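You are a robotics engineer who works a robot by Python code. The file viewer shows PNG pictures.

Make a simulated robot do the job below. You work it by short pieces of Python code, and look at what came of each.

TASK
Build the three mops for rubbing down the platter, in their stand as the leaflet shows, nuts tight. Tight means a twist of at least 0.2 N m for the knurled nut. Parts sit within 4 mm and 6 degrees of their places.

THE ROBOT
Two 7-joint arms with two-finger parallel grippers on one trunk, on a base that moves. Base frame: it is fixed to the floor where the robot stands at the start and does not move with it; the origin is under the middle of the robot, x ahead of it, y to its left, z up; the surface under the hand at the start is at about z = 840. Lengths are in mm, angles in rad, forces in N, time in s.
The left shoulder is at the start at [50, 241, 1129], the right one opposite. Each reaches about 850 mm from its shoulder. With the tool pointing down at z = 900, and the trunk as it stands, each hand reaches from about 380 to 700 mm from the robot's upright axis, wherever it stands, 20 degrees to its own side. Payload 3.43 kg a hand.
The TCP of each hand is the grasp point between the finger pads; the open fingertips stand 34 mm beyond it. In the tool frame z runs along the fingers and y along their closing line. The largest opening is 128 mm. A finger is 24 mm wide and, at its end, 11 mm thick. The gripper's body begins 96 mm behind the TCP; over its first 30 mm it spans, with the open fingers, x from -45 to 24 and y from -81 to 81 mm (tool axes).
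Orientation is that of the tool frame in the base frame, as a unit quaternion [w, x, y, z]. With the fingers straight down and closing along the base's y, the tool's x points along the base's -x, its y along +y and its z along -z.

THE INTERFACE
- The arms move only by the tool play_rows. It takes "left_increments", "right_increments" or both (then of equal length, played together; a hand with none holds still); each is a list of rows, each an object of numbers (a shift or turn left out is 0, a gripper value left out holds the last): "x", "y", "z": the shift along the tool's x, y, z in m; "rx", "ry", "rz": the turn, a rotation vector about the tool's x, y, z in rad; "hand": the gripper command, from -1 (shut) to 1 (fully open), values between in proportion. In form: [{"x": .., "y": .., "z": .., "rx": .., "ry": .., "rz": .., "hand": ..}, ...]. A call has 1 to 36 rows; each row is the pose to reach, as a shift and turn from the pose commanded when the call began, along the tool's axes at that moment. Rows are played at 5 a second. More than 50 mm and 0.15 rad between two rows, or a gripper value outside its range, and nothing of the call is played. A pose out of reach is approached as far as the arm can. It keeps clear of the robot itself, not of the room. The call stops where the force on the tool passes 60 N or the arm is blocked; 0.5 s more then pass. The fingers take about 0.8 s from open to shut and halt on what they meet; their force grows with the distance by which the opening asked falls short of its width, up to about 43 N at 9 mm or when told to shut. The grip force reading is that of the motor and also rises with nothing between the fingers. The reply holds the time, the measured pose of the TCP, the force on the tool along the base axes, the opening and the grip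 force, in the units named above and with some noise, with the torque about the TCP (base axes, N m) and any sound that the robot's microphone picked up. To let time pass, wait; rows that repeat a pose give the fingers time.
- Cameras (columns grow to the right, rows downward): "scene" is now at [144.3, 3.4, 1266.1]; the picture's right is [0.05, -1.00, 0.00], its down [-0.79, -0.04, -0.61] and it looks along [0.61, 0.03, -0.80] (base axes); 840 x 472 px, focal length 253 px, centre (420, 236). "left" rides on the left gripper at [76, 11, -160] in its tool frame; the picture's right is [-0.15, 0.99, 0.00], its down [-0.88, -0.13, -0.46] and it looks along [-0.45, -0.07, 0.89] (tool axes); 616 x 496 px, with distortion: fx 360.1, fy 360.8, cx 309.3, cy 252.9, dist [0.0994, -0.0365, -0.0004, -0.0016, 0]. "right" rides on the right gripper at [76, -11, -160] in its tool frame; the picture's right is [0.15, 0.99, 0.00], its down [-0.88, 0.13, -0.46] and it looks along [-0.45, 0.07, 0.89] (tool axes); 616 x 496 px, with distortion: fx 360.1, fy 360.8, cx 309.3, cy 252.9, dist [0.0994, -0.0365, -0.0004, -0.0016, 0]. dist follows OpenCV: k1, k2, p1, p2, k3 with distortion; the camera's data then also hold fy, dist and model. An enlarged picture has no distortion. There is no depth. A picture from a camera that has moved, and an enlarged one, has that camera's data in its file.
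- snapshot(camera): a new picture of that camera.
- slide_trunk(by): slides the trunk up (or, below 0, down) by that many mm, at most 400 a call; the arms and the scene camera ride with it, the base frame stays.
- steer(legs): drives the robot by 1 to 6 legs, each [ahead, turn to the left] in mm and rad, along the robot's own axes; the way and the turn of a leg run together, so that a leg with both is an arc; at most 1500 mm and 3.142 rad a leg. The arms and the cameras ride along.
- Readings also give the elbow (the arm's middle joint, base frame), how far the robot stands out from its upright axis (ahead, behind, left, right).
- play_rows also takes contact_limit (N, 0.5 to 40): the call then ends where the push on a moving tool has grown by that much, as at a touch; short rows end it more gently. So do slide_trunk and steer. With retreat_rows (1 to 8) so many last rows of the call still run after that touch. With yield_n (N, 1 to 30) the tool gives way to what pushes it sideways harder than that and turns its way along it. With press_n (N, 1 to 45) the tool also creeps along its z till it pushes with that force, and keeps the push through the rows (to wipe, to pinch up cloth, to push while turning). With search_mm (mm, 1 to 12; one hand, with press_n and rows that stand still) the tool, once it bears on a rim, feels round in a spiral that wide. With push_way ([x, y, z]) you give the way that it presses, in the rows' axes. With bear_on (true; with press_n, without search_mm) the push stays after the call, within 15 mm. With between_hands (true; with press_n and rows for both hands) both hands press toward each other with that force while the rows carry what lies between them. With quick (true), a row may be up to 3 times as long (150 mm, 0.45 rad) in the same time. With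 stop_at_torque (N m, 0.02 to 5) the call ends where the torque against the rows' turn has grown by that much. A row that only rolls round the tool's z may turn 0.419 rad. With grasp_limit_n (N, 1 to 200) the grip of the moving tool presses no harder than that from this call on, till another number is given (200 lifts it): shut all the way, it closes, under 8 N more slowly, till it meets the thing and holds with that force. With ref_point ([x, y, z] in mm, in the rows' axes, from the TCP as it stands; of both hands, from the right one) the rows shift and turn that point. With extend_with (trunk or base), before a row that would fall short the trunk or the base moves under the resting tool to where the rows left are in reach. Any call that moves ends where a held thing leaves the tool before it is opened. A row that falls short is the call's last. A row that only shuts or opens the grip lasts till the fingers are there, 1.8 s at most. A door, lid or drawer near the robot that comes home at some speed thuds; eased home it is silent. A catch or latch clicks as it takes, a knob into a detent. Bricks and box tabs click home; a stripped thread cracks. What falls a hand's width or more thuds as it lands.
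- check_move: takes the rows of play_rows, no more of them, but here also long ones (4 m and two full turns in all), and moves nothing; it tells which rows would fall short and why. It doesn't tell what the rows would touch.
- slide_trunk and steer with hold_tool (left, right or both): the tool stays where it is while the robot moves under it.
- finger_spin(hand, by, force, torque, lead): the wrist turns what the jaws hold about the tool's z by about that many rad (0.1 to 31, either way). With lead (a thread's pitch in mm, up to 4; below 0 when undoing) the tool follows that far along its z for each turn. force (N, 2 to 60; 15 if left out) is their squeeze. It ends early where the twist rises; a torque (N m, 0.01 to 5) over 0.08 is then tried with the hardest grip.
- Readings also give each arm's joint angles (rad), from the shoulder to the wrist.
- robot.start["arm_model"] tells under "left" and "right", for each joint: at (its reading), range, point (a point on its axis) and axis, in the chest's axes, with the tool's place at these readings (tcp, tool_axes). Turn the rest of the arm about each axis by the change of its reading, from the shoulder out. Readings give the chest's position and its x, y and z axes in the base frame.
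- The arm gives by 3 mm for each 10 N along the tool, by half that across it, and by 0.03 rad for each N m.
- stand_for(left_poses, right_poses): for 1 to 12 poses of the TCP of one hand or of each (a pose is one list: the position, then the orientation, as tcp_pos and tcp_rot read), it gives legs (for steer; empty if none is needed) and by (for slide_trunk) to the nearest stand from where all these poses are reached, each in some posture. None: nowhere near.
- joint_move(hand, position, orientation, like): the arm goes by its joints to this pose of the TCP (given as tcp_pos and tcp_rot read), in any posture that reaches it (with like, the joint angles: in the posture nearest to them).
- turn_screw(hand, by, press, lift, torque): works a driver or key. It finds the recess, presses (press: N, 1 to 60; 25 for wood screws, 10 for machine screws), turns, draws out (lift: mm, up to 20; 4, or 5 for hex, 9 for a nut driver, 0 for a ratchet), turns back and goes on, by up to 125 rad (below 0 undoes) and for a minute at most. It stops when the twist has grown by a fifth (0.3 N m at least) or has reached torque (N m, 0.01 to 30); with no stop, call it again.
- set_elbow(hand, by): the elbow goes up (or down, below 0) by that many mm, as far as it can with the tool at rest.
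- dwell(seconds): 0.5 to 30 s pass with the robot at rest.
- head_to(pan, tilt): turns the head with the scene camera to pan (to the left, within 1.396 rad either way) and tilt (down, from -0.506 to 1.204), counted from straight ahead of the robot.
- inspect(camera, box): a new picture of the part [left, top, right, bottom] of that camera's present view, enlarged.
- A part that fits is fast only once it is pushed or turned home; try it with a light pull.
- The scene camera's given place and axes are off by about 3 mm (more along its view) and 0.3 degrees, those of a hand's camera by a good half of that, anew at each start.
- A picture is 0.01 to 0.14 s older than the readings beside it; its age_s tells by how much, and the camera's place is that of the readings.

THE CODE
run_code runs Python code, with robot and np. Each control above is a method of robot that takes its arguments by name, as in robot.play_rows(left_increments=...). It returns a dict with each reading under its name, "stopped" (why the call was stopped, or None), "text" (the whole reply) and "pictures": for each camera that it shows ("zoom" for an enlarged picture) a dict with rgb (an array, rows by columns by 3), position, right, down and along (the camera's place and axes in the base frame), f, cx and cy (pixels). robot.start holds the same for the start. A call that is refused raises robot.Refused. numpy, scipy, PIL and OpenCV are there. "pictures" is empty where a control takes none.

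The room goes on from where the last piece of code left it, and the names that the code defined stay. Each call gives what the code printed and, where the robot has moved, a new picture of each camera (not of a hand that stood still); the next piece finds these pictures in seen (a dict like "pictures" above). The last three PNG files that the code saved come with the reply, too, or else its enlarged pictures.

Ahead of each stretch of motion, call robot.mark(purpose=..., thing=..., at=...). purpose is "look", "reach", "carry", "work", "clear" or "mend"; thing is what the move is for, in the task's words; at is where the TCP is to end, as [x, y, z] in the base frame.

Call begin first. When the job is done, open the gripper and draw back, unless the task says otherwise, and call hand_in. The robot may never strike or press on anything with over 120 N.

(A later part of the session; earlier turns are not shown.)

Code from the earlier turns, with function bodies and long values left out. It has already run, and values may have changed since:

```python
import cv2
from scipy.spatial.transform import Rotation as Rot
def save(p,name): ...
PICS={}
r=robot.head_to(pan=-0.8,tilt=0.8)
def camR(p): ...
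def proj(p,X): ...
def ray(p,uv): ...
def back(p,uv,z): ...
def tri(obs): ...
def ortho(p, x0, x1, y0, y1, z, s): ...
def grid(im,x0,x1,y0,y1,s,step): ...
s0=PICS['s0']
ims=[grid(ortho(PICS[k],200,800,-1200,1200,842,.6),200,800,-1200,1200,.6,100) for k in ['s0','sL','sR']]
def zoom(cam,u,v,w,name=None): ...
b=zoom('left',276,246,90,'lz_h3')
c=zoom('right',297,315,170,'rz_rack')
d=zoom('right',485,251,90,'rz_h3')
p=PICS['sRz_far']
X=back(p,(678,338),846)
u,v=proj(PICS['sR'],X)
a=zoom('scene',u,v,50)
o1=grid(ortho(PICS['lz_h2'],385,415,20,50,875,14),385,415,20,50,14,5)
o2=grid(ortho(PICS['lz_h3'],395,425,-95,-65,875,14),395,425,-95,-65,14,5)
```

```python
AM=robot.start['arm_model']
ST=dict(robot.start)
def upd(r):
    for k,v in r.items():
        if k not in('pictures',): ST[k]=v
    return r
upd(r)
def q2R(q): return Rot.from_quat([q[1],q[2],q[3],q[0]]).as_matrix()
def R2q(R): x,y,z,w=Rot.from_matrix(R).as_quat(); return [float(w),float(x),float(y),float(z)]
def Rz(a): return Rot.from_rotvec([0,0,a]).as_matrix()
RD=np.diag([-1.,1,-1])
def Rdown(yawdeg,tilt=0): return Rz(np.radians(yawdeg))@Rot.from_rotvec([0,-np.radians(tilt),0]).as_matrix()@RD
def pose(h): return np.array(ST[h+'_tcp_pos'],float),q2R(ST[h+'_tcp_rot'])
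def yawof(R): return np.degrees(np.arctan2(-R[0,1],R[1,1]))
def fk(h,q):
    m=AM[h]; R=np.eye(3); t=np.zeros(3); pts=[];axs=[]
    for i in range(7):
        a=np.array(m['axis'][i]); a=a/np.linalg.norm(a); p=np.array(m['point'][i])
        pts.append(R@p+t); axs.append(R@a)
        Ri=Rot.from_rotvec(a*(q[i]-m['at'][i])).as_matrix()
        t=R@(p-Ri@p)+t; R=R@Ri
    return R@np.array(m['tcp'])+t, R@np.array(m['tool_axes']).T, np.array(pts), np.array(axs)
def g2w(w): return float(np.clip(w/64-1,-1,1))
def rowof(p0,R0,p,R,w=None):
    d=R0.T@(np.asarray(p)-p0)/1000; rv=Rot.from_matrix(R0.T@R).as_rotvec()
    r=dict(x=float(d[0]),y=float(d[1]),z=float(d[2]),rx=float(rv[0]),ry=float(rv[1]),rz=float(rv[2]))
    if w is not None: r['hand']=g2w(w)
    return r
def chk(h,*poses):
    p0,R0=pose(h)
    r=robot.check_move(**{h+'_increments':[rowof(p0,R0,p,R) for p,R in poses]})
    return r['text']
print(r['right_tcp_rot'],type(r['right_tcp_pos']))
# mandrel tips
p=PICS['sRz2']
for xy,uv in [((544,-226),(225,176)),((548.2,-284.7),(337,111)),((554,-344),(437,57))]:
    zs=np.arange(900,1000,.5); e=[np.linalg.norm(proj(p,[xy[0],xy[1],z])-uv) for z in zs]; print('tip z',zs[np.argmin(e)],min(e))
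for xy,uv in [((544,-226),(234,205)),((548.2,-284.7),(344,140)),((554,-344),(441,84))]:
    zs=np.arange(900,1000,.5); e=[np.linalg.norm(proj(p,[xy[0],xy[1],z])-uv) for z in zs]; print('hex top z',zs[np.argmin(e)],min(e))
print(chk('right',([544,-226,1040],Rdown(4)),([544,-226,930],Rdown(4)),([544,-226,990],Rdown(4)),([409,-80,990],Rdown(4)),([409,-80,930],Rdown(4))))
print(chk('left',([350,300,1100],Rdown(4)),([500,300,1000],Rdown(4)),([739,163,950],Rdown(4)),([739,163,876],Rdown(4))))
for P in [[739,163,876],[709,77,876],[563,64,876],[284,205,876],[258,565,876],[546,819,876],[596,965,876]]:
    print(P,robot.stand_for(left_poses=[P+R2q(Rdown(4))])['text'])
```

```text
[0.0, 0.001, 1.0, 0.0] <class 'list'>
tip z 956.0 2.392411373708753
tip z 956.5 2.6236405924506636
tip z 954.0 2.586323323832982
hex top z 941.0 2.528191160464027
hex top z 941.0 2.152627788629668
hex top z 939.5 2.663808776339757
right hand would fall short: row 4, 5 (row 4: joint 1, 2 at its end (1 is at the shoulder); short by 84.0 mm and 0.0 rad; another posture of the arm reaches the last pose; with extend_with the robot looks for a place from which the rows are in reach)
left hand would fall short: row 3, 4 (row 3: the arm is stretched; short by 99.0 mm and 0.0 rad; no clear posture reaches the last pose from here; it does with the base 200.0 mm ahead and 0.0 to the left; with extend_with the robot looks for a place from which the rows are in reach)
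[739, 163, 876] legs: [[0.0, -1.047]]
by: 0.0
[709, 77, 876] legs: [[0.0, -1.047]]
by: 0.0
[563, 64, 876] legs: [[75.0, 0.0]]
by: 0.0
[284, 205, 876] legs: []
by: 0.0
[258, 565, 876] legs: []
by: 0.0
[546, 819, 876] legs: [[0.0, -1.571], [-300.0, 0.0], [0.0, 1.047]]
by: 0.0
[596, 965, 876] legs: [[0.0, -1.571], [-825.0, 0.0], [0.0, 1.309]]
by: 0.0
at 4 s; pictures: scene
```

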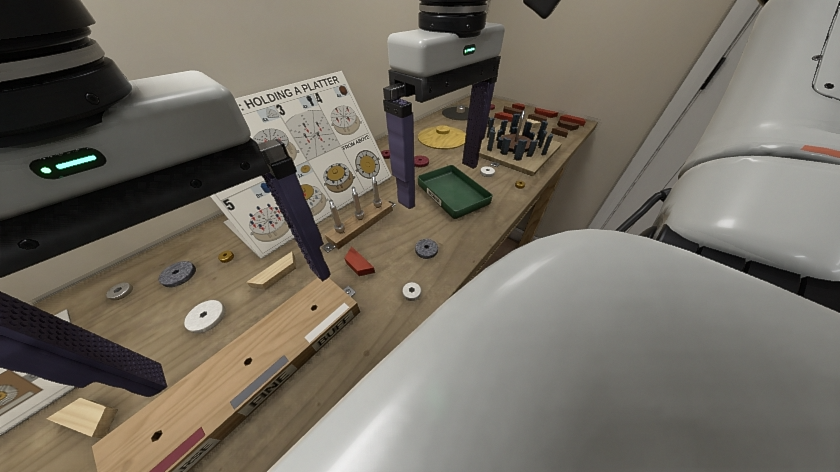

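```python
from scipy.optimize import least_squares
def chestT():
    return np.array(ST['chest position'],float), np.array(ST['chest axes'],float).T
def ik(h,p,R,q0,base=None,elbow=None,wq=1.0):
    # base=(x,y,heading,chest z)
    if base is None: c,Rc=chestT()
    else: c=np.array([base[0],base[1],base[3]]); Rc=Rz(base[2])
    pl=Rc.T@(np.asarray(p,float)-c); Rl=Rc.T@R
    rg=np.array(AM[h]['range']); lo=rg[:,0]+.03; hi=rg[:,1]-.03
    q0=np.clip(q0,lo+1e-3,hi-1e-3)
    def f(q):
        t,Rq,pts,_=fk(h,q)
        e=[t-pl,300*Rot.from_matrix(Rq@Rl.T).as_rotvec(),wq*(q-q0)]
        if elbow is not None: e.append([0.1*(pts[3][2]-elbow)])
        return np.concatenate(e)
    s=least_squares(f,q0,bounds=(lo,hi))
    t,Rq,pts,_=fk(h,s.x)
    return s.x,np.linalg.norm(s.fun[:6]),pts@Rc.T+c,np.minimum(s.x-rg[:,0],rg[:,1]-s.x).min()
qL=np.array(ST['left_joint angles']); 
mir=np.array([1,1,-1,1,-1,1,-1])
for sg in [(1,1,1,1,1,1,1),(1,1,-1,1,-1,1,-1),(1,1,-1,1,-1,-1,-1),(1,1,1,1,1,-1,1),(1,1,-1,1,1,1,-1),(1,1,1,1,-1,1,1),(1,1,1,1,1,1,-1)]:
    t,R,_,_=fk('right',qL*np.array(sg)); print(sg,t.round(),R[:,2].round(2),R[:,0].round(2))
```

```text
(1, 1, 1, 1, 1, 1, 1) [304.  22. -28.] [-0.  0. -1.] [-1. -0.  0.]
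(1, 1, -1, 1, -1, 1, -1) [ 230. -555.  -58.] [ 0.01  0.1  -0.99] [-0.97  0.25  0.01]
(1, 1, -1, 1, -1, -1, -1) [ 273. -493.  392.] [0.19 0.36 0.91] [-0.84  0.54 -0.04]
(1, 1, 1, 1, 1, -1, 1) [324. -94. 412.] [ 0.08 -0.49  0.87] [-0.95 -0.31 -0.08]
(1, 1, -1, 1, 1, 1, -1) [ 100. -431.  310.] [-0.54  0.63  0.56] [ 0.53 -0.27  0.81]
(1, 1, 1, 1, -1, 1, 1) [ 142. -102.  327.] [-0.69 -0.53  0.5 ] [0.57 0.05 0.82]
(1, 1, 1, 1, 1, 1, -1) [304.  22. -28.] [-0.  0. -1.] [ 0.94  0.33 -0.  ]
at 4 s; pictures: none, as the robot has not moved
```

```python
np.set_printoptions(precision=2,suppress=True,linewidth=160)
qN=np.array([1.8,0.7,-1.3,1.3,-1.3,1.6,-1.4])
for P in [[544,-226,1040],[544,-226,930],[554,-344,930],[409,-80,990],[409,-80,930],[400,35,930],[391,150,930],[391,150,990],[332,-235,876],[385,-335,876],[361,-705,876]]:
    for cz in [1128,1200]:
        q,e,pts,m=ik('right',P,Rdown(4),qN,base=(0,0,0,cz)); print(P,cz,q,round(e,1),'elb',pts[3].round(),round(m,2))
def segd(a,b,c,d):
    u=b-a;v=d-c;w=a-c; A=u@u;B=u@v;C=v@v;D=u@w;E=v@w; den=A*C-B*B
    s=np.clip((B*E-C*D)/den,0,1) if den>1e-9 else 0; t=np.clip((B*s+E)/C,0,1); s=np.clip((B*t-D)/A,0,1)
    return np.linalg.norm(a+s*u-c-t*v)
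cam=np.array([125,60,1275.])
tg=[np.array([x,y,845.]) for x in range(200,800,100) for y in range(700,1600,100)]
for P in [[300,450,1100],[400,450,1100],[500,300,1100],[550,200,1100],[450,350,1200],[200,600,1100],[100,650,1100],[550,250,1000],[400,300,1000],[400,600,1000]]:
  for el in [1000,1150,1300]:
    q,e,pts,m=ik('left',P,Rdown(4),qL,elbow=el)
    caps=[(pts[0],pts[1],70),(pts[1],pts[3],60),(pts[3],pts[5],52),(pts[5],np.array(P,float),55)]
    vis=np.mean([all(segd(cam,t,a,b)>r for a,b,r in caps) for t in tg])
    print(P,el,q,round(e,1),pts[3].round(),round(m,2),'vis',round(vis,2))
```

```text
[544, -226, 1040] 1128 [ 1.8   0.59 -1.46  1.26 -1.46  1.85 -2.51] 0.0 elb [ 311. -397. 1191.] 0.16
[544, -226, 1040] 1200 [ 1.69  0.63 -1.52  1.36 -1.5   1.71 -2.48] 0.0 elb [ 309. -409. 1232.] 0.29
[544, -226, 930] 1128 [ 1.63  0.65 -1.55  1.38 -1.53  1.64 -2.48] 0.0 elb [ 309. -412. 1145.] 0.37
[544, -226, 930] 1200 [ 1.53  0.65 -1.61  1.38 -1.59  1.5  -2.47] 0.0 elb [ 309. -412. 1188.] 0.51
[554, -344, 930] 1128 [ 1.63  0.82 -1.55  1.26 -1.55  1.65 -2.77] 0.0 elb [ 275. -454. 1142.] 0.23
[554, -344, 930] 1200 [ 1.52  0.82 -1.59  1.27 -1.59  1.5  -2.77] 0.0 elb [ 275. -455. 1188.] 0.24
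[409, -80, 990] 1128 [ 1.73  0.48 -1.45  1.82 -1.38  1.72 -1.84] 0.0 elb [ 330. -366. 1177.] 0.28
[409, -80, 990] 1200 [ 1.63  0.49 -1.55  1.87 -1.51  1.6  -1.83] 0.0 elb [ 332. -370. 1216.] 0.41
[409, -80, 930] 1128 [ 1.64  0.49 -1.53  1.87 -1.49  1.62 -1.83] 0.0 elb [ 332. -370. 1149.] 0.39
[409, -80, 930] 1200 [ 1.54  0.49 -1.64  1.87 -1.63  1.5  -1.83] 0.0 elb [ 332. -370. 1189.] 0.51
[400, 35, 930] 1128 [ 1.66  0.13 -1.55  1.63 -1.48  1.59 -1.71] 0.0 elb [ 359. -263. 1157.] 0.41
[400, 35, 930] 1200 [ 1.55  0.13 -1.65  1.63 -1.6   1.49 -1.71] 0.0 elb [ 360. -262. 1191.] 0.52
[391, 150, 930] 1128 [ 1.68 -0.24 -1.57  1.24 -1.47  1.59 -1.73] 0.0 elb [ 344. -147. 1160.] 0.16
[391, 150, 930] 1200 [ 1.55 -0.25 -1.66  1.24 -1.56  1.48 -1.73] 0.0 elb [ 346. -146. 1192.] 0.15
[391, 150, 990] 1128 [ 1.78 -0.25 -1.49  1.19 -1.39  1.67 -1.75] 0.0 elb [ 338. -144. 1192.] 0.15
[391, 150, 990] 1200 [ 1.66 -0.24 -1.58  1.24 -1.48  1.57 -1.73] 0.0 elb [ 345. -147. 1225.] 0.16
[332, -235, 876] 1128 [ 1.53  1.1  -1.59  2.31 -1.62  1.54 -2.  ] 0.0 elb [ 208. -509. 1121.] 0.2
[332, -235, 876] 1200 [ 1.41  1.07 -1.74  2.26 -1.82  1.39 -1.99] 0.0 elb [ 212. -504. 1171.] 0.25
[385, -335, 876] 1128 [ 1.53  1.28 -1.58  2.06 -1.6   1.54 -2.43] 0.0 elb [ 158. -532. 1123.] 0.45
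[385, -335, 876] 1200 [ 1.42  1.25 -1.69  2.02 -1.73  1.35 -2.42] 0.0 elb [ 165. -529. 1180.] 0.5
[361, -705, 876] 1128 [-0.05  1.85 -0.38  1.6  -1.57  1.11 -2.97] 117.4 elb [  72. -541. 1204.] 0.03
[361, -705, 876] 1200 [-0.4   1.85 -0.26  1.55 -1.57  0.87 -2.97] 108.3 elb [  99. -541. 1266.] 0.03
[300, 450, 1100] 1000 [ 2.94  1.3  -2.46  1.83 -1.16  1.98 -2.62] 39.0 [  85.  537. 1219.] 0.03 vis 0.65
[300, 450, 1100] 1150 [ 2.94  1.29 -2.46  1.82 -1.16  1.98 -2.62] 39.5 [  86.  536. 1221.] 0.03 vis 0.65
[300, 450, 1100] 1300 [ 2.94  1.28 -2.46  1.82 -1.15  1.98 -2.62] 40.2 [  86.  535. 1224.] 0.03 vis 0.65
[400, 450, 1100] 1000 [ 2.79  1.06 -2.54  1.55 -1.09  1.78 -2.8 ] 8.6 [ 121.  507. 1274.] 0.03 vis 0.91
[400, 450, 1100] 1150 [ 2.79  1.06 -2.54  1.55 -1.09  1.78 -2.8 ] 9.9 [ 122.  506. 1275.] 0.03 vis 0.91
[400, 450, 1100] 1300 [ 2.79  1.05 -2.54  1.55 -1.09  1.78 -2.8 ] 11.3 [ 123.  505. 1276.] 0.03 vis 0.89
[500, 300, 1100] 1000 [ 2.55  0.56 -2.54  1.37 -0.75  1.51 -2.69] 3.9 [ 214.  395. 1343.] 0.03 vis 0.74
[500, 300, 1100] 1150 [ 2.55  0.56 -2.54  1.38 -0.75  1.51 -2.69] 4.7 [ 214.  395. 1343.] 0.03 vis 0.74
[500, 300, 1100] 1300 [ 2.55  0.55 -2.54  1.38 -0.75  1.51 -2.69] 5.4 [ 214.  395. 1344.] 0.03 vis 0.74
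[550, 200, 1100] 1000 [ 2.42  0.25 -2.54  1.13 -0.57  1.48 -2.67] 5.9 [ 263.  308. 1346.] 0.03 vis 0.39
[550, 200, 1100] 1150 [ 2.43  0.25 -2.54  1.14 -0.57  1.47 -2.66] 6.9 [ 262.  308. 1346.] 0.03 vis 0.41
[550, 200, 1100] 1300 [ 2.43  0.26 -2.54  1.15 -0.57  1.47 -2.66] 8.0 [ 261.  309. 1347.] 0.03 vis 0.44
[450, 350, 1200] 1000 [ 2.74  0.62 -2.54  1.26 -0.75  1.79 -2.8 ] 3.6 [ 167.  412. 1360.] 0.03 vis 0.91
[450, 350, 1200] 1150 [ 2.74  0.62 -2.54  1.26 -0.75  1.79 -2.8 ] 4.3 [ 167.  412. 1361.] 0.03 vis 0.91
[450, 350, 1200] 1300 [ 2.74  0.62 -2.54  1.26 -0.75  1.79 -2.8 ] 5.0 [ 167.  411. 1361.] 0.03 vis 0.91
[200, 600, 1100] 1000 [ 2.93  1.4  -2.54  1.48 -1.47  1.98 -2.97] 163.1 [  80.  545. 1188.] 0.03 vis 0.74
[200, 600, 1100] 1150 [ 2.93  1.4  -2.54  1.47 -1.46  1.98 -2.97] 163.1 [  80.  545. 1189.] 0.03 vis 0.74
[200, 600, 1100] 1300 [ 2.93  1.39 -2.54  1.47 -1.46  1.98 -2.97] 163.2 [  81.  544. 1190.] 0.03 vis 0.74
[100, 650, 1100] 1000 [ 2.89  1.45 -2.54  1.38 -1.61  1.98 -2.97] 262.9 [  79.  548. 1171.] 0.03 vis 0.93
[100, 650, 1100] 1150 [ 2.89  1.45 -2.54  1.38 -1.6   1.98 -2.97] 262.9 [  79.  548. 1171.] 0.03 vis 0.93
[100, 650, 1100] 1300 [ 2.89  1.45 -2.54  1.38 -1.6   1.98 -2.97] 263.0 [  79.  548. 1172.] 0.03 vis 0.93
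[550, 250, 1000] 1000 [ 2.31  0.42 -2.54  1.32 -0.75  1.28 -2.64] 5.4 [ 274.  358. 1310.] 0.03 vis 0.39
[550, 250, 1000] 1150 [ 2.31  0.42 -2.54  1.33 -0.75  1.28 -2.63] 6.4 [ 274.  358. 1311.] 0.03 vis 0.39
[550, 250, 1000] 1300 [ 2.32  0.42 -2.54  1.33 -0.75  1.27 -2.63] 7.3 [ 273.  358. 1311.] 0.03 vis 0.39
[400, 300, 1000] 1000 [ 2.62  0.86 -2.54  1.96 -1.02  1.34 -2.36] 8.0 [ 170.  469. 1303.] 0.03 vis 0.87
[400, 300, 1000] 1150 [ 2.62  0.86 -2.54  1.96 -1.02  1.34 -2.36] 9.4 [ 170.  468. 1304.] 0.03 vis 0.87
[400, 300, 1000] 1300 [ 2.62  0.85 -2.54  1.96 -1.02  1.34 -2.36] 10.8 [ 171.  467. 1305.] 0.03 vis 0.85
[400, 600, 1000] 1000 [ 2.66  1.35 -2.54  1.45 -1.45  1.7  -2.97] 44.4 [ 103.  541. 1192.] 0.03 vis 0.78
[400, 600, 1000] 1150 [ 2.65  1.34 -2.54  1.45 -1.44  1.7  -2.97] 44.8 [ 104.  540. 1194.] 0.03 vis 0.78
[400, 600, 1000] 1300 [ 2.65  1.33 -2.54  1.44 -1.44  1.7  -2.97] 45.2 [ 105.  540. 1195.] 0.03 vis 0.78
at 4 s; pictures: none, as the robot has not moved
```

```python
from scipy.spatial.transform import Slerp
def ik(h,p,R,q0,base=None,elbow=None,wq=1.0):
    if base is None: c,Rc=chestT()
    else: c=np.array([base[0],base[1],base[3]],float); Rc=Rz(base[2])
    pl=Rc.T@(np.asarray(p,float)-c); Rl=Rc.T@R
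    rg=np.array(AM[h]['range']); lo=rg[:,0]+.03; hi=rg[:,1]-.03
    q0=np.clip(q0,lo+1e-3,hi-1e-3)
    def f(q):
        t,Rq,pts,_=fk(h,q)
        e=[t-pl,300*Rot.from_matrix(Rq@Rl.T).as_rotvec(),wq*(q-q0)]
        if elbow is not None: e.append([0.05*(pts[3][2]+c[2]-elbow)])
        return np.concatenate(e)
    s=least_squares(f,q0,bounds=(lo,hi))
    t,Rq,pts,_=fk(h,s.x)
    return s.x,np.linalg.norm(s.fun[:6]),pts@Rc.T+c,np.minimum(s.x-rg[:,0],rg[:,1]-s.x).min()
def dense(p0,R0,w0,wps,blend=40):
    # wps: dicts p,R,w,v (v: mm per row on the way to that point)
    P=[np.array(p0,float)];Rs=[R0];Ws=[w0];V=[]
    for w in wps:
        P.append(np.array(w.get('p',P[-1]),float));Rs.append(w.get('R',Rs[-1]));Ws.append(w.get('w',Ws[-1]));V.append(w.get('v',46))
    n=len(wps); L=[]
    for i in range(n):
        L.append(max(np.linalg.norm(P[i+1]-P[i]),330*Rot.from_matrix(Rs[i].T@Rs[i+1]).magnitude(),1e-3))
    S=np.concatenate([[0],np.cumsum(L)]); s=np.linspace(0,S[-1],max(int(S[-1]/0.5),40))
    P=np.array(P); pos=np.stack([np.interp(s,S,P[:,k]) for k in range(3)],1)
    for i in range(1,n):
        b=min(wps[i-1].get('b',blend),L[i-1]*(.5 if i>1 else .9),L[i]*(.5 if i<n-1 else .9))
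        if b<=0: continue
        A=P[i]+(P[i-1]-P[i])*b/L[i-1];B=P[i]+(P[i+1]-P[i])*b/L[i]
        m=(s>S[i]-b)&(s<S[i]+b);t=((s[m]-S[i]+b)/(2*b))[:,None]
        pos[m]=(1-t)**2*A+2*t*(1-t)*P[i]+t*t*B
    rot=Slerp(S,Rot.from_matrix(np.array(Rs)))(np.clip(s,0,S[-1])); W=np.interp(s,S,Ws)
    v=np.array(V,float)[np.clip(np.searchsorted(S,s,side='right')-1,0,n-1)]
    acc=16.; v[0]=v[-1]=1.0; ds=s[1]-s[0]
    for i in range(1,len(s)): v[i]=min(v[i],np.sqrt(v[i-1]**2+2*acc*ds))
    for i in range(len(s)-2,-1,-1): v[i]=min(v[i],np.sqrt(v[i+1]**2+2*acc*ds))
    T=np.concatenate([[0],np.cumsum(2*ds/(v[1:]+v[:-1]))])
    return dict(s=s,T=T,pos=pos,rot=rot,W=W)
def sample(D,N):
    t=np.linspace(0,D['T'][-1],N+1)[1:]; idx=np.interp(t,D['T'],np.arange(len(D['T'])))
    i=np.round(idx).astype(int)
    return [(D['pos'][k],D['rot'][int(k)].as_matrix(),D['W'][k]) for k in i]
GW={'left':128.,'right':128.}
def plan(**hands):
    Ds={h:dense(*pose(h),GW[h],w) for h,w in hands.items()}
    N=max(max(int(np.ceil(D['T'][-1])),1) for D in Ds.values())
    return {h:sample(D,N) for h,D in Ds.items()},N
def brief(r,hs=('left','right')):
    for h in hs:
        p,R=pose(h); print(h,p,'yaw %.2f'%yawof(R),'z',R[:,2].round(3).tolist(),'w',ST[h+'_gripper_width'],'gf',ST[h+'_grip_force'],'F',ST[h+'_ft_force'],'T',ST[h+'_wrist_torque'],'q',ST[h+'_joint angles'],'elb',ST[h+'_elbow'])
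    known=('time_s','left_','right_','trunk travel','robot x','stands out','chest','head pan')
    print('t',ST['time_s'],'base',ST['robot x, y, heading'],'chest z',ST['chest position'][2],'stopped',r.get('stopped'),[l for l in r['text'].split('\n') if not l.startswith(known)])
def go(left=None,right=None,check=True,dry=False,hold=0,quiet=False,**kw):
    hands={h:w for h,w in (('left',left),('right',right)) if w}
    S,N=plan(**hands)
    for h in S: S[h]=S[h]+[S[h][-1]]*hold
    N+=hold
    nch=int(np.ceil(N/36)); per=int(np.ceil(N/nch)); r=None
    for c in range(nch):
        args={}
        for h in S:
            p0,R0=pose(h) if c==0 else S[h][c*per-1][:2]
            args[h+'_increments']=[rowof(p0,R0,p,R,w) for p,R,w in S[h][c*per:(c+1)*per]]
        if check or dry:
            t=robot.check_move(**args)['text']
            if dry or 'short' in t:
                print('CHECK',N,'rows:',t); return None
        r=upd(robot.play_rows(**args,**kw))
        for h in S: GW[h]=S[h][min((c+1)*per,N)-1][2]
        if r['stopped']: break
    if not quiet or r['stopped']: brief(r,hands.keys())
    return r
W=dict
qR=np.array(ST['right_joint angles'])
Pt=[530,-226,1050]
qT,e,pts,m=ik('right',Pt,Rdown(4.5),qN,elbow=1215); print(qT,e,pts[3],m)
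c,_=chestT()
for t in np.linspace(0,1,11):
    p,R,pts,_=fk('right',qR+(qT-qR)*t); print((p+c).round(),R[:,2],(pts[3]+c).round())
go(left=[W(p=[420,360,1130],R=Rdown(25))],dry=True)
print(ik('left',[420,360,1130],Rdown(25),qL,elbow=1300))
```

```text
[ 1.9   0.62 -1.6   1.33 -1.35  1.8  -2.49] 0.0060351196207860894 [ 299.92 -405.62 1213.92] 0.2089991922220913
[ 323. -301. 1099.] [ 0.  0. -1.] [  95. -494. 1303.]
[ 334. -348. 1103.] [ 0.07  0.13 -0.99] [  63. -520. 1264.]
[ 343. -383. 1092.] [ 0.12  0.25 -0.96] [  48. -538. 1218.]
[ 357. -400. 1069.] [ 0.14  0.38 -0.92] [  52. -549. 1170.]
[ 378. -396. 1043.] [ 0.13  0.48 -0.87] [  75. -551. 1129.]
[ 406. -373. 1021.] [ 0.08  0.54 -0.84] [ 113. -544. 1100.]
[ 435. -337. 1007.] [ 0.02  0.56 -0.83] [ 159. -529. 1088.]
[ 462. -296. 1002.] [-0.05  0.51 -0.86] [ 208. -507. 1095.]
[ 486. -260. 1007.] [-0.08  0.4  -0.91] [ 251. -478. 1121.]
[ 508. -235. 1021.] [-0.07  0.23 -0.97] [ 283. -444. 1162.]
[ 530. -226. 1050.] [ 0. -0. -1.] [ 300. -406. 1214.]
CHECK 12 rows: every row is in reach
(array([ 2.65,  0.94, -2.3 ,  1.59, -1.  ,  1.77, -2.22]), np.float64(0.013534268471968636), array([[  50.8 ,  177.  , 1128.4 ],
       [  50.8 ,  241.4 , 1128.4 ],
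       [  76.73,  316.27, 1177.09],
       [ 154.71,  482.21, 1294.89],
       [ 243.67,  453.89, 1324.78],
       [ 420.02,  359.92, 1366.01],
       [ 420.07,  359.93, 1311.01]]), np.float64(0.23318977692140108))
at 4 s; pictures: scene
```

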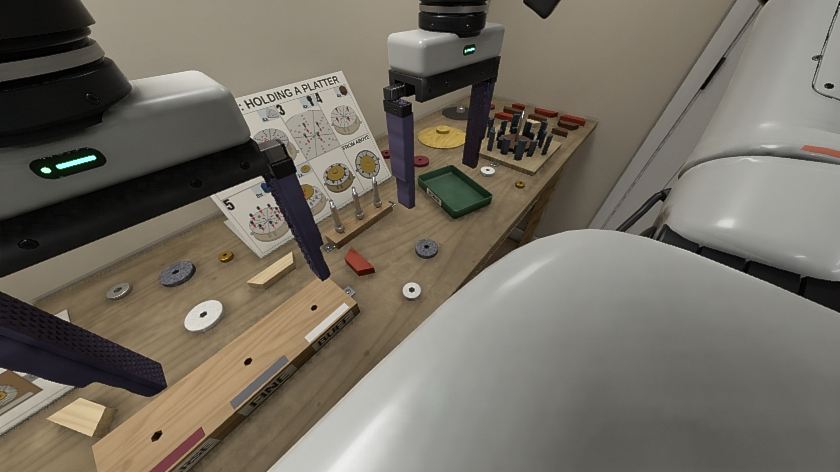

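```python
def zat(cam,X,w,name=None,ref=None):
    ref=ref or robot.snapshot(camera=cam)['pictures'][cam]
    u,v=proj(ref,X); p=zoom(cam,u,v,w,name); p['cam']=cam
    if cam!='scene': p['tcp']=pose(cam)
    return p
PICS['l0']=robot.snapshot(camera='left')['pictures']['left']; PICS['r0']=robot.snapshot(camera='right')['pictures']['right']
feat=dict(h1=[391,150,875],h2=[400,36,875],h3=[409,-79,875],Na=[284,205,850],Wb=[326,-233,850],Gb=[380,-335,850],Wa=[560,64,850])
for n in ['h1','h2','h3','Na','Wb','Gb','Wa']: zat('left',feat[n],100,'l0_'+n,PICS['l0'])
for n in ['h2','h3','Wb','Gb']: zat('right',feat[n],100,'r0_'+n,PICS['r0'])
for n in ['h1','h2','h3','Wb','Gb','Wa']: zat('scene',feat[n],140,'sR_'+n,PICS['sR'])
TOOL0={h:pose(h) for h in ('left','right')}
robot.mark(purpose='clear',thing='left hand away from the stand',at=[420,360,1130])
r=go(left=[W(p=[420,360,1130],R=Rdown(25),w=80)])
PICS['sR2']=robot.snapshot(camera='scene')['pictures']['scene']
robot.mark(purpose='look',thing='remaining washers and discs',at=[420,360,1130])
upd(robot.head_to(pan=0.75,tilt=0.75))
PICS['sL2']=robot.snapshot(camera='scene')['pictures']['scene']
```

```text
left [ 420.   360.1 1129.5] yaw 25.18 z [-0.005, -0.003, -1.0] w 81.0 gf 0.0 F [-0.6, 0.3, 0.6] T [-0.06, 0.01, 0.03] q [2.351, 1.026, -1.864, 1.585, -1.159, 1.948, -2.124] elb [180.4, 494.9, 1249.5]
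t 6.4 base [1.6, 1.7, 0.002] chest z 1128.1 stopped None ["left joints allow a turn about the tool's z of: [0.873, -5.236]"]
at 8 s; pictures: scene, left, 060_zoom.png, 061_zoom.png, 062_zoom.png
```

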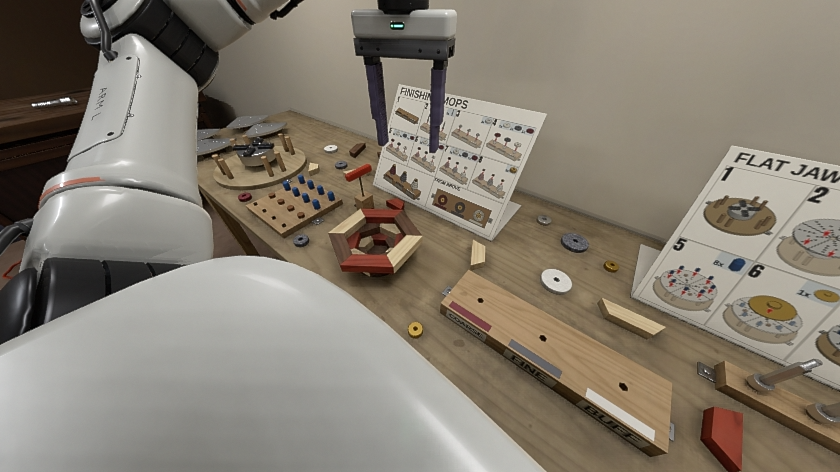

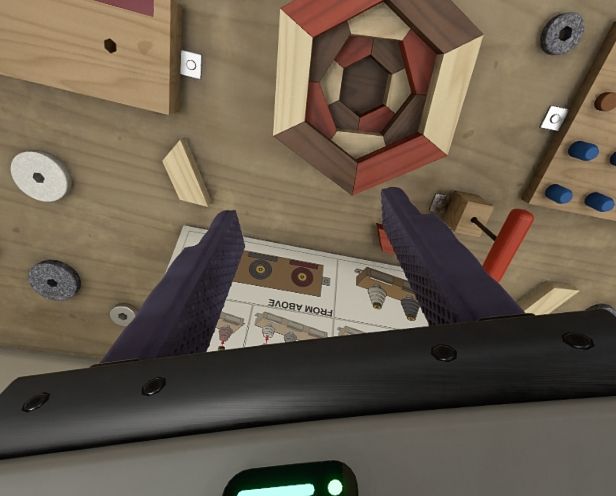

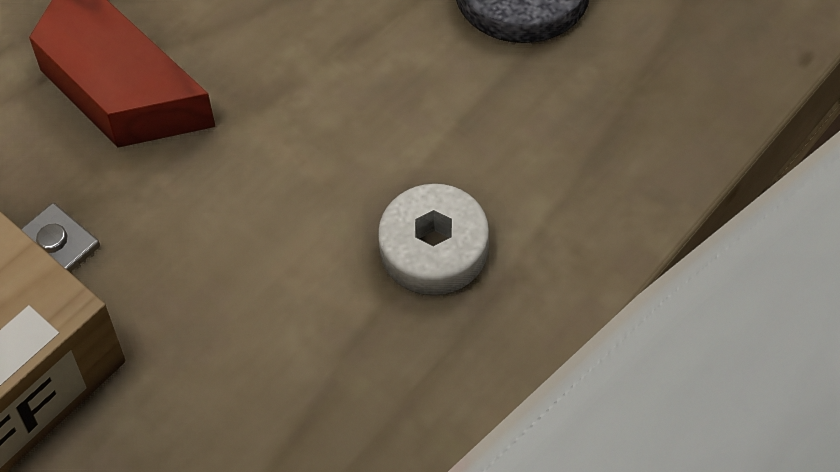

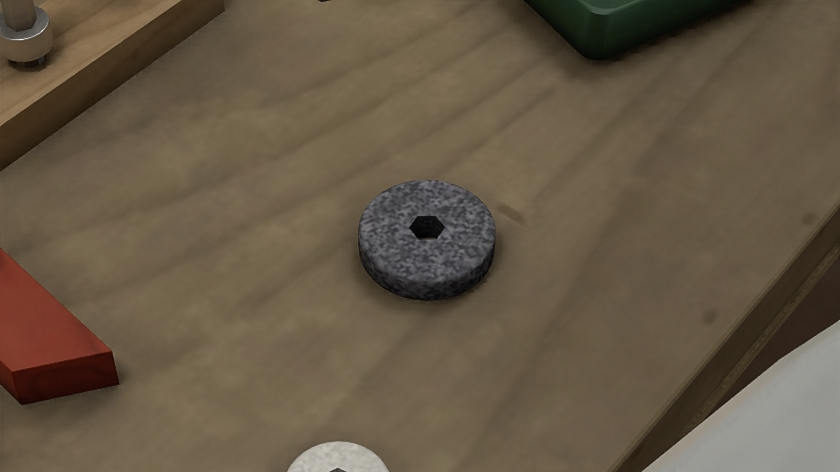

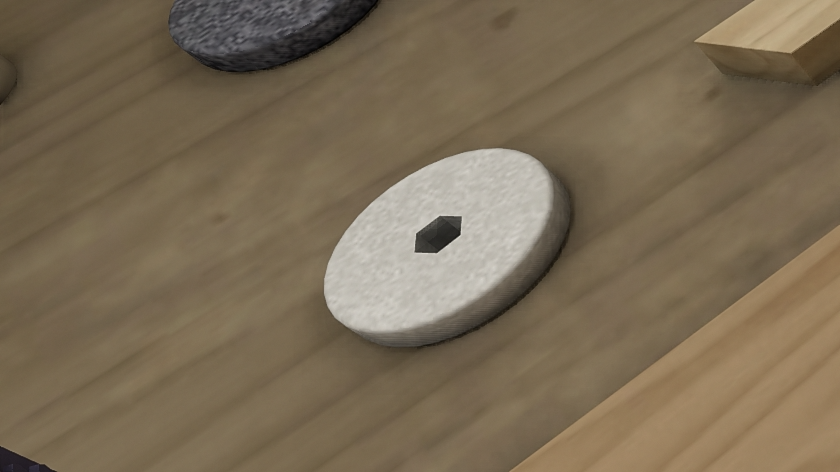

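```python
a=zoom('scene',255,150,140,'sL2_a'); b=zoom('scene',330,165,140,'sL2_b'); c=zoom('scene',265,215,140,'sL2_c')
save(a,'a.png');save(b,'b.png');save(c,'c.png')
PICS['l1']=robot.snapshot(camera='left')['pictures']['left']
feat.update(Ga=[709,77,850],w1=[739,163,848],Gd=[258,565,850],Gc=[546,819,850])
for n in ['h1','Wa','Ga','w1','Gd','Gc']: zat('left',feat[n],100,'l1_'+n,PICS['l1'])
for n in ['h1','h2','h3','Wa','Ga','w1','Gd','Na']: zat('scene',feat[n],140,'sL2_'+n,PICS['sL2'])
```

```text
at 8 s; pictures: a.png, b.png, c.png
```

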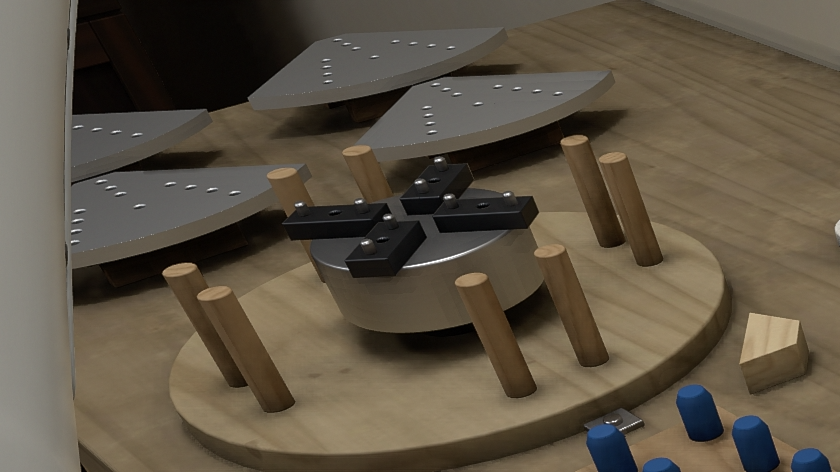

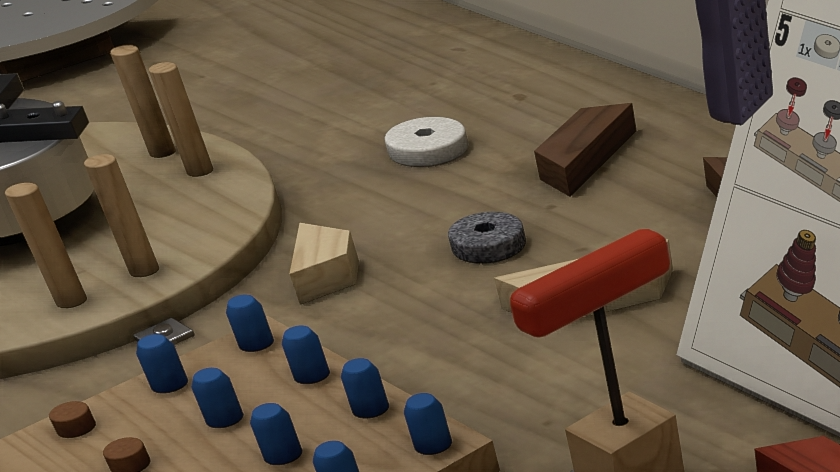

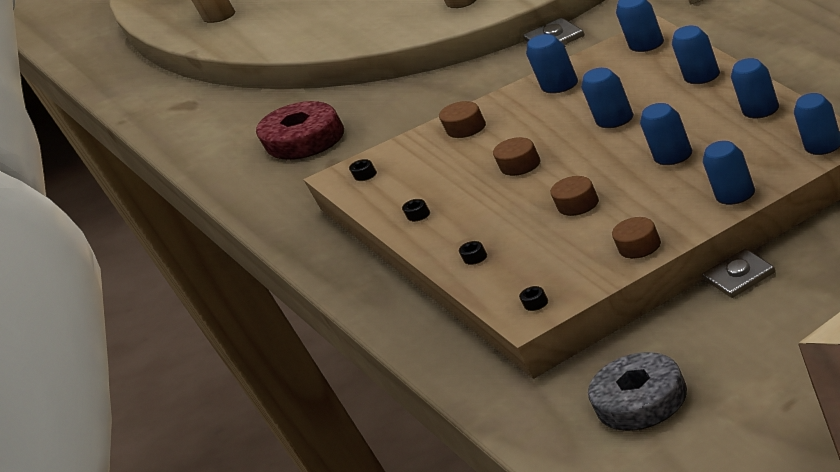

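```python
print('Rd',back(PICS['sL2_c'],(295,119),850),'leg',back(PICS['sL2_c'],(330,420),400))
Pt=[528,-226,1065]
qT,e,pts,m=ik('right',Pt,Rdown(4.5),qN,elbow=1225); print(qT,e,pts[3],m)
robot.mark(purpose='reach',thing='first mandrel',at=[544,-226,930])
r=upd(robot.joint_move(hand='right',position=Pt,orientation=R2q(Rdown(4.5)),like=[float(x) for x in qT])); brief(r)
upd(robot.head_to(pan=-0.6,tilt=0.8))
PICS['sR3']=robot.snapshot(camera='scene')['pictures']['scene']
PICS['r1']=robot.snapshot(camera='right')['pictures']['right']
ims=[grid(ortho(PICS[k],100,950,-1450,1850,845,.5),100,950,-1450,1850,.5,100) for k in ['sL2','sR2','sR3']]
save(np.vstack(ims),'map.png')
```

```text
Rd [238.66 877.02 850.  ] leg [ 203.61 1259.71  400.  ]
[ 1.94  0.61 -1.61  1.31 -1.32  1.81 -2.5 ] 0.006231228603210661 [ 297.79 -403.27 1223.69] 0.1928671359852705
left [ 421.2  361.1 1129.2] yaw 25.07 z [-0.004, -0.001, -1.0] w 81.0 gf 0.1 F [0.2, -0.7, -0.6] T [0.02, 0.0, 0.01] q [2.351, 1.03, -1.864, 1.592, -1.161, 1.946, -2.121] elb [177.4, 497.1, 1249.6]
right [ 528.9 -225.5 1065.3] yaw 4.70 z [-0.004, -0.0, -1.0] w 128.0 gf 0.1 F [0.4, 0.4, 0.9] T [0.0, -0.01, 0.02] q [1.97, 0.609, -1.663, 1.306, -1.288, 1.791, -2.51] elb [295.0, -400.3, 1230.9]
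t 13.3 base [1.6, 1.7, 0.002] chest z 1128.8 stopped None []
at 15 s; pictures: scene, right, map.png
```

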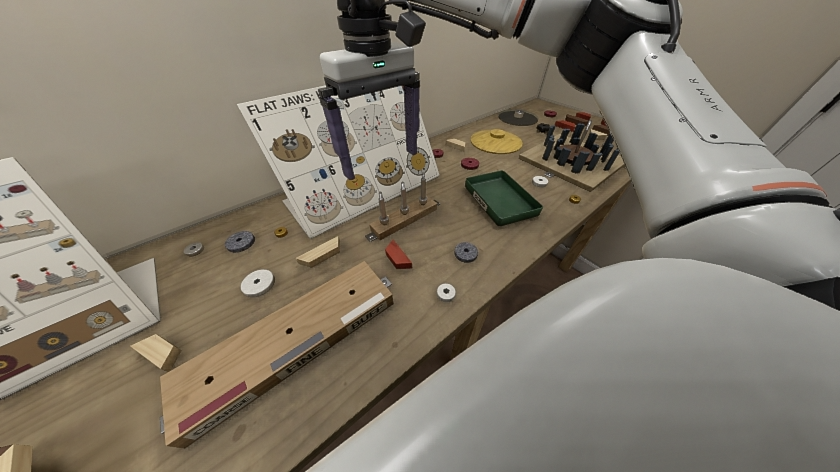

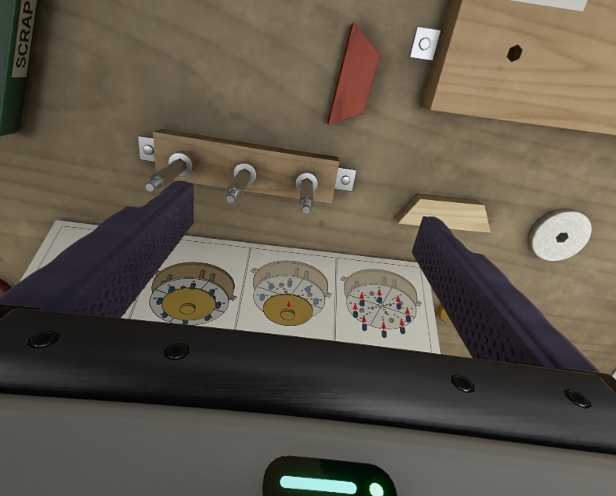

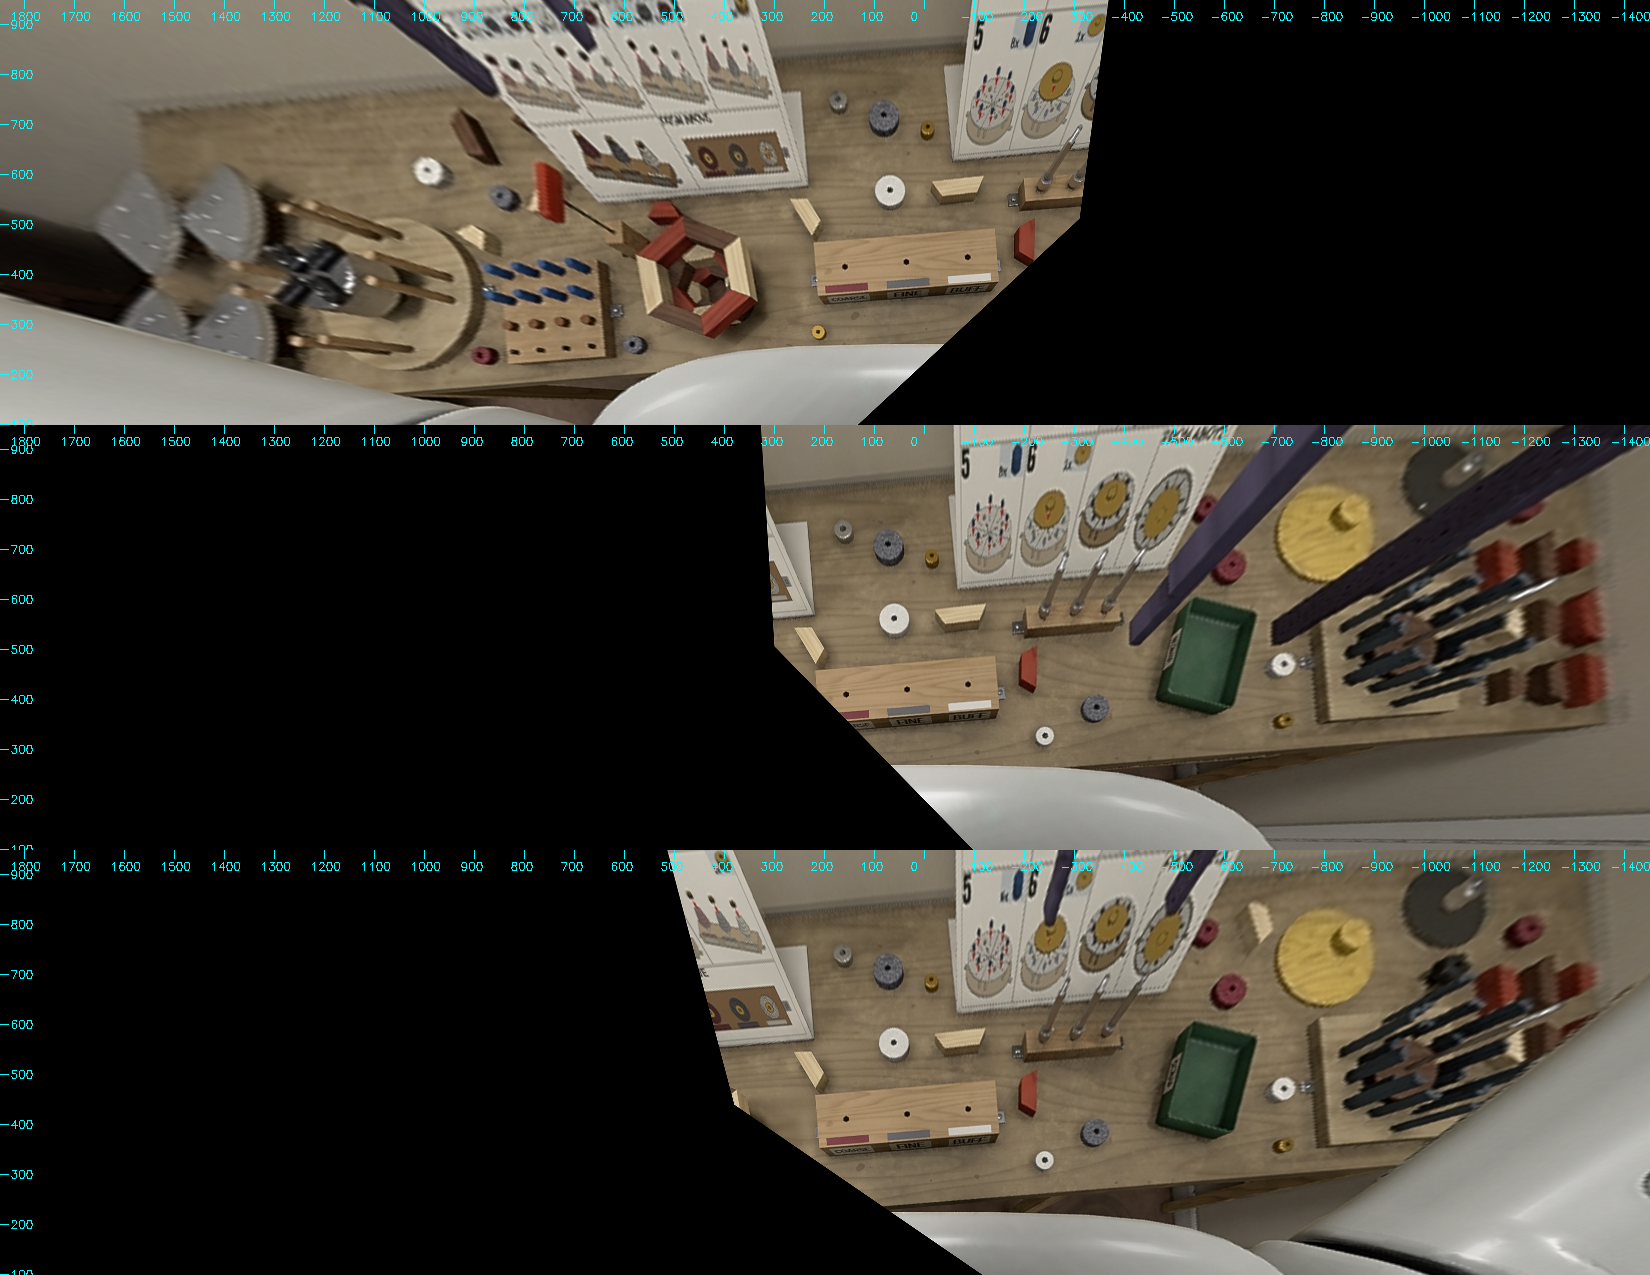

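```python
feat.update(m1=[544,-226,915],m2=[548.2,-284.7,915],m3=[554,-344,915])
ims=[]
for n in ['m1','m2','m3','h3']: ims.append(zat('right',feat[n],100,'r1_'+n,PICS['r1'])['rgb'])
zat('right',feat['Wa'],100,'r1_Wa',PICS['r1'])
save(np.vstack([np.hstack(ims[:2]),np.hstack(ims[2:])]),'a.png')
a=zoom('scene',480,145,140,'sR3_a'); b=zoom('scene',570,140,140,'sR3_b'); save(np.vstack([a['rgb'],b['rgb']]),'b.png')
a=zoom('scene',405,205,140,'sR3_m'); save(a,'c.png')
```

```text
at 15 s; pictures: a.png, b.png, c.png
```

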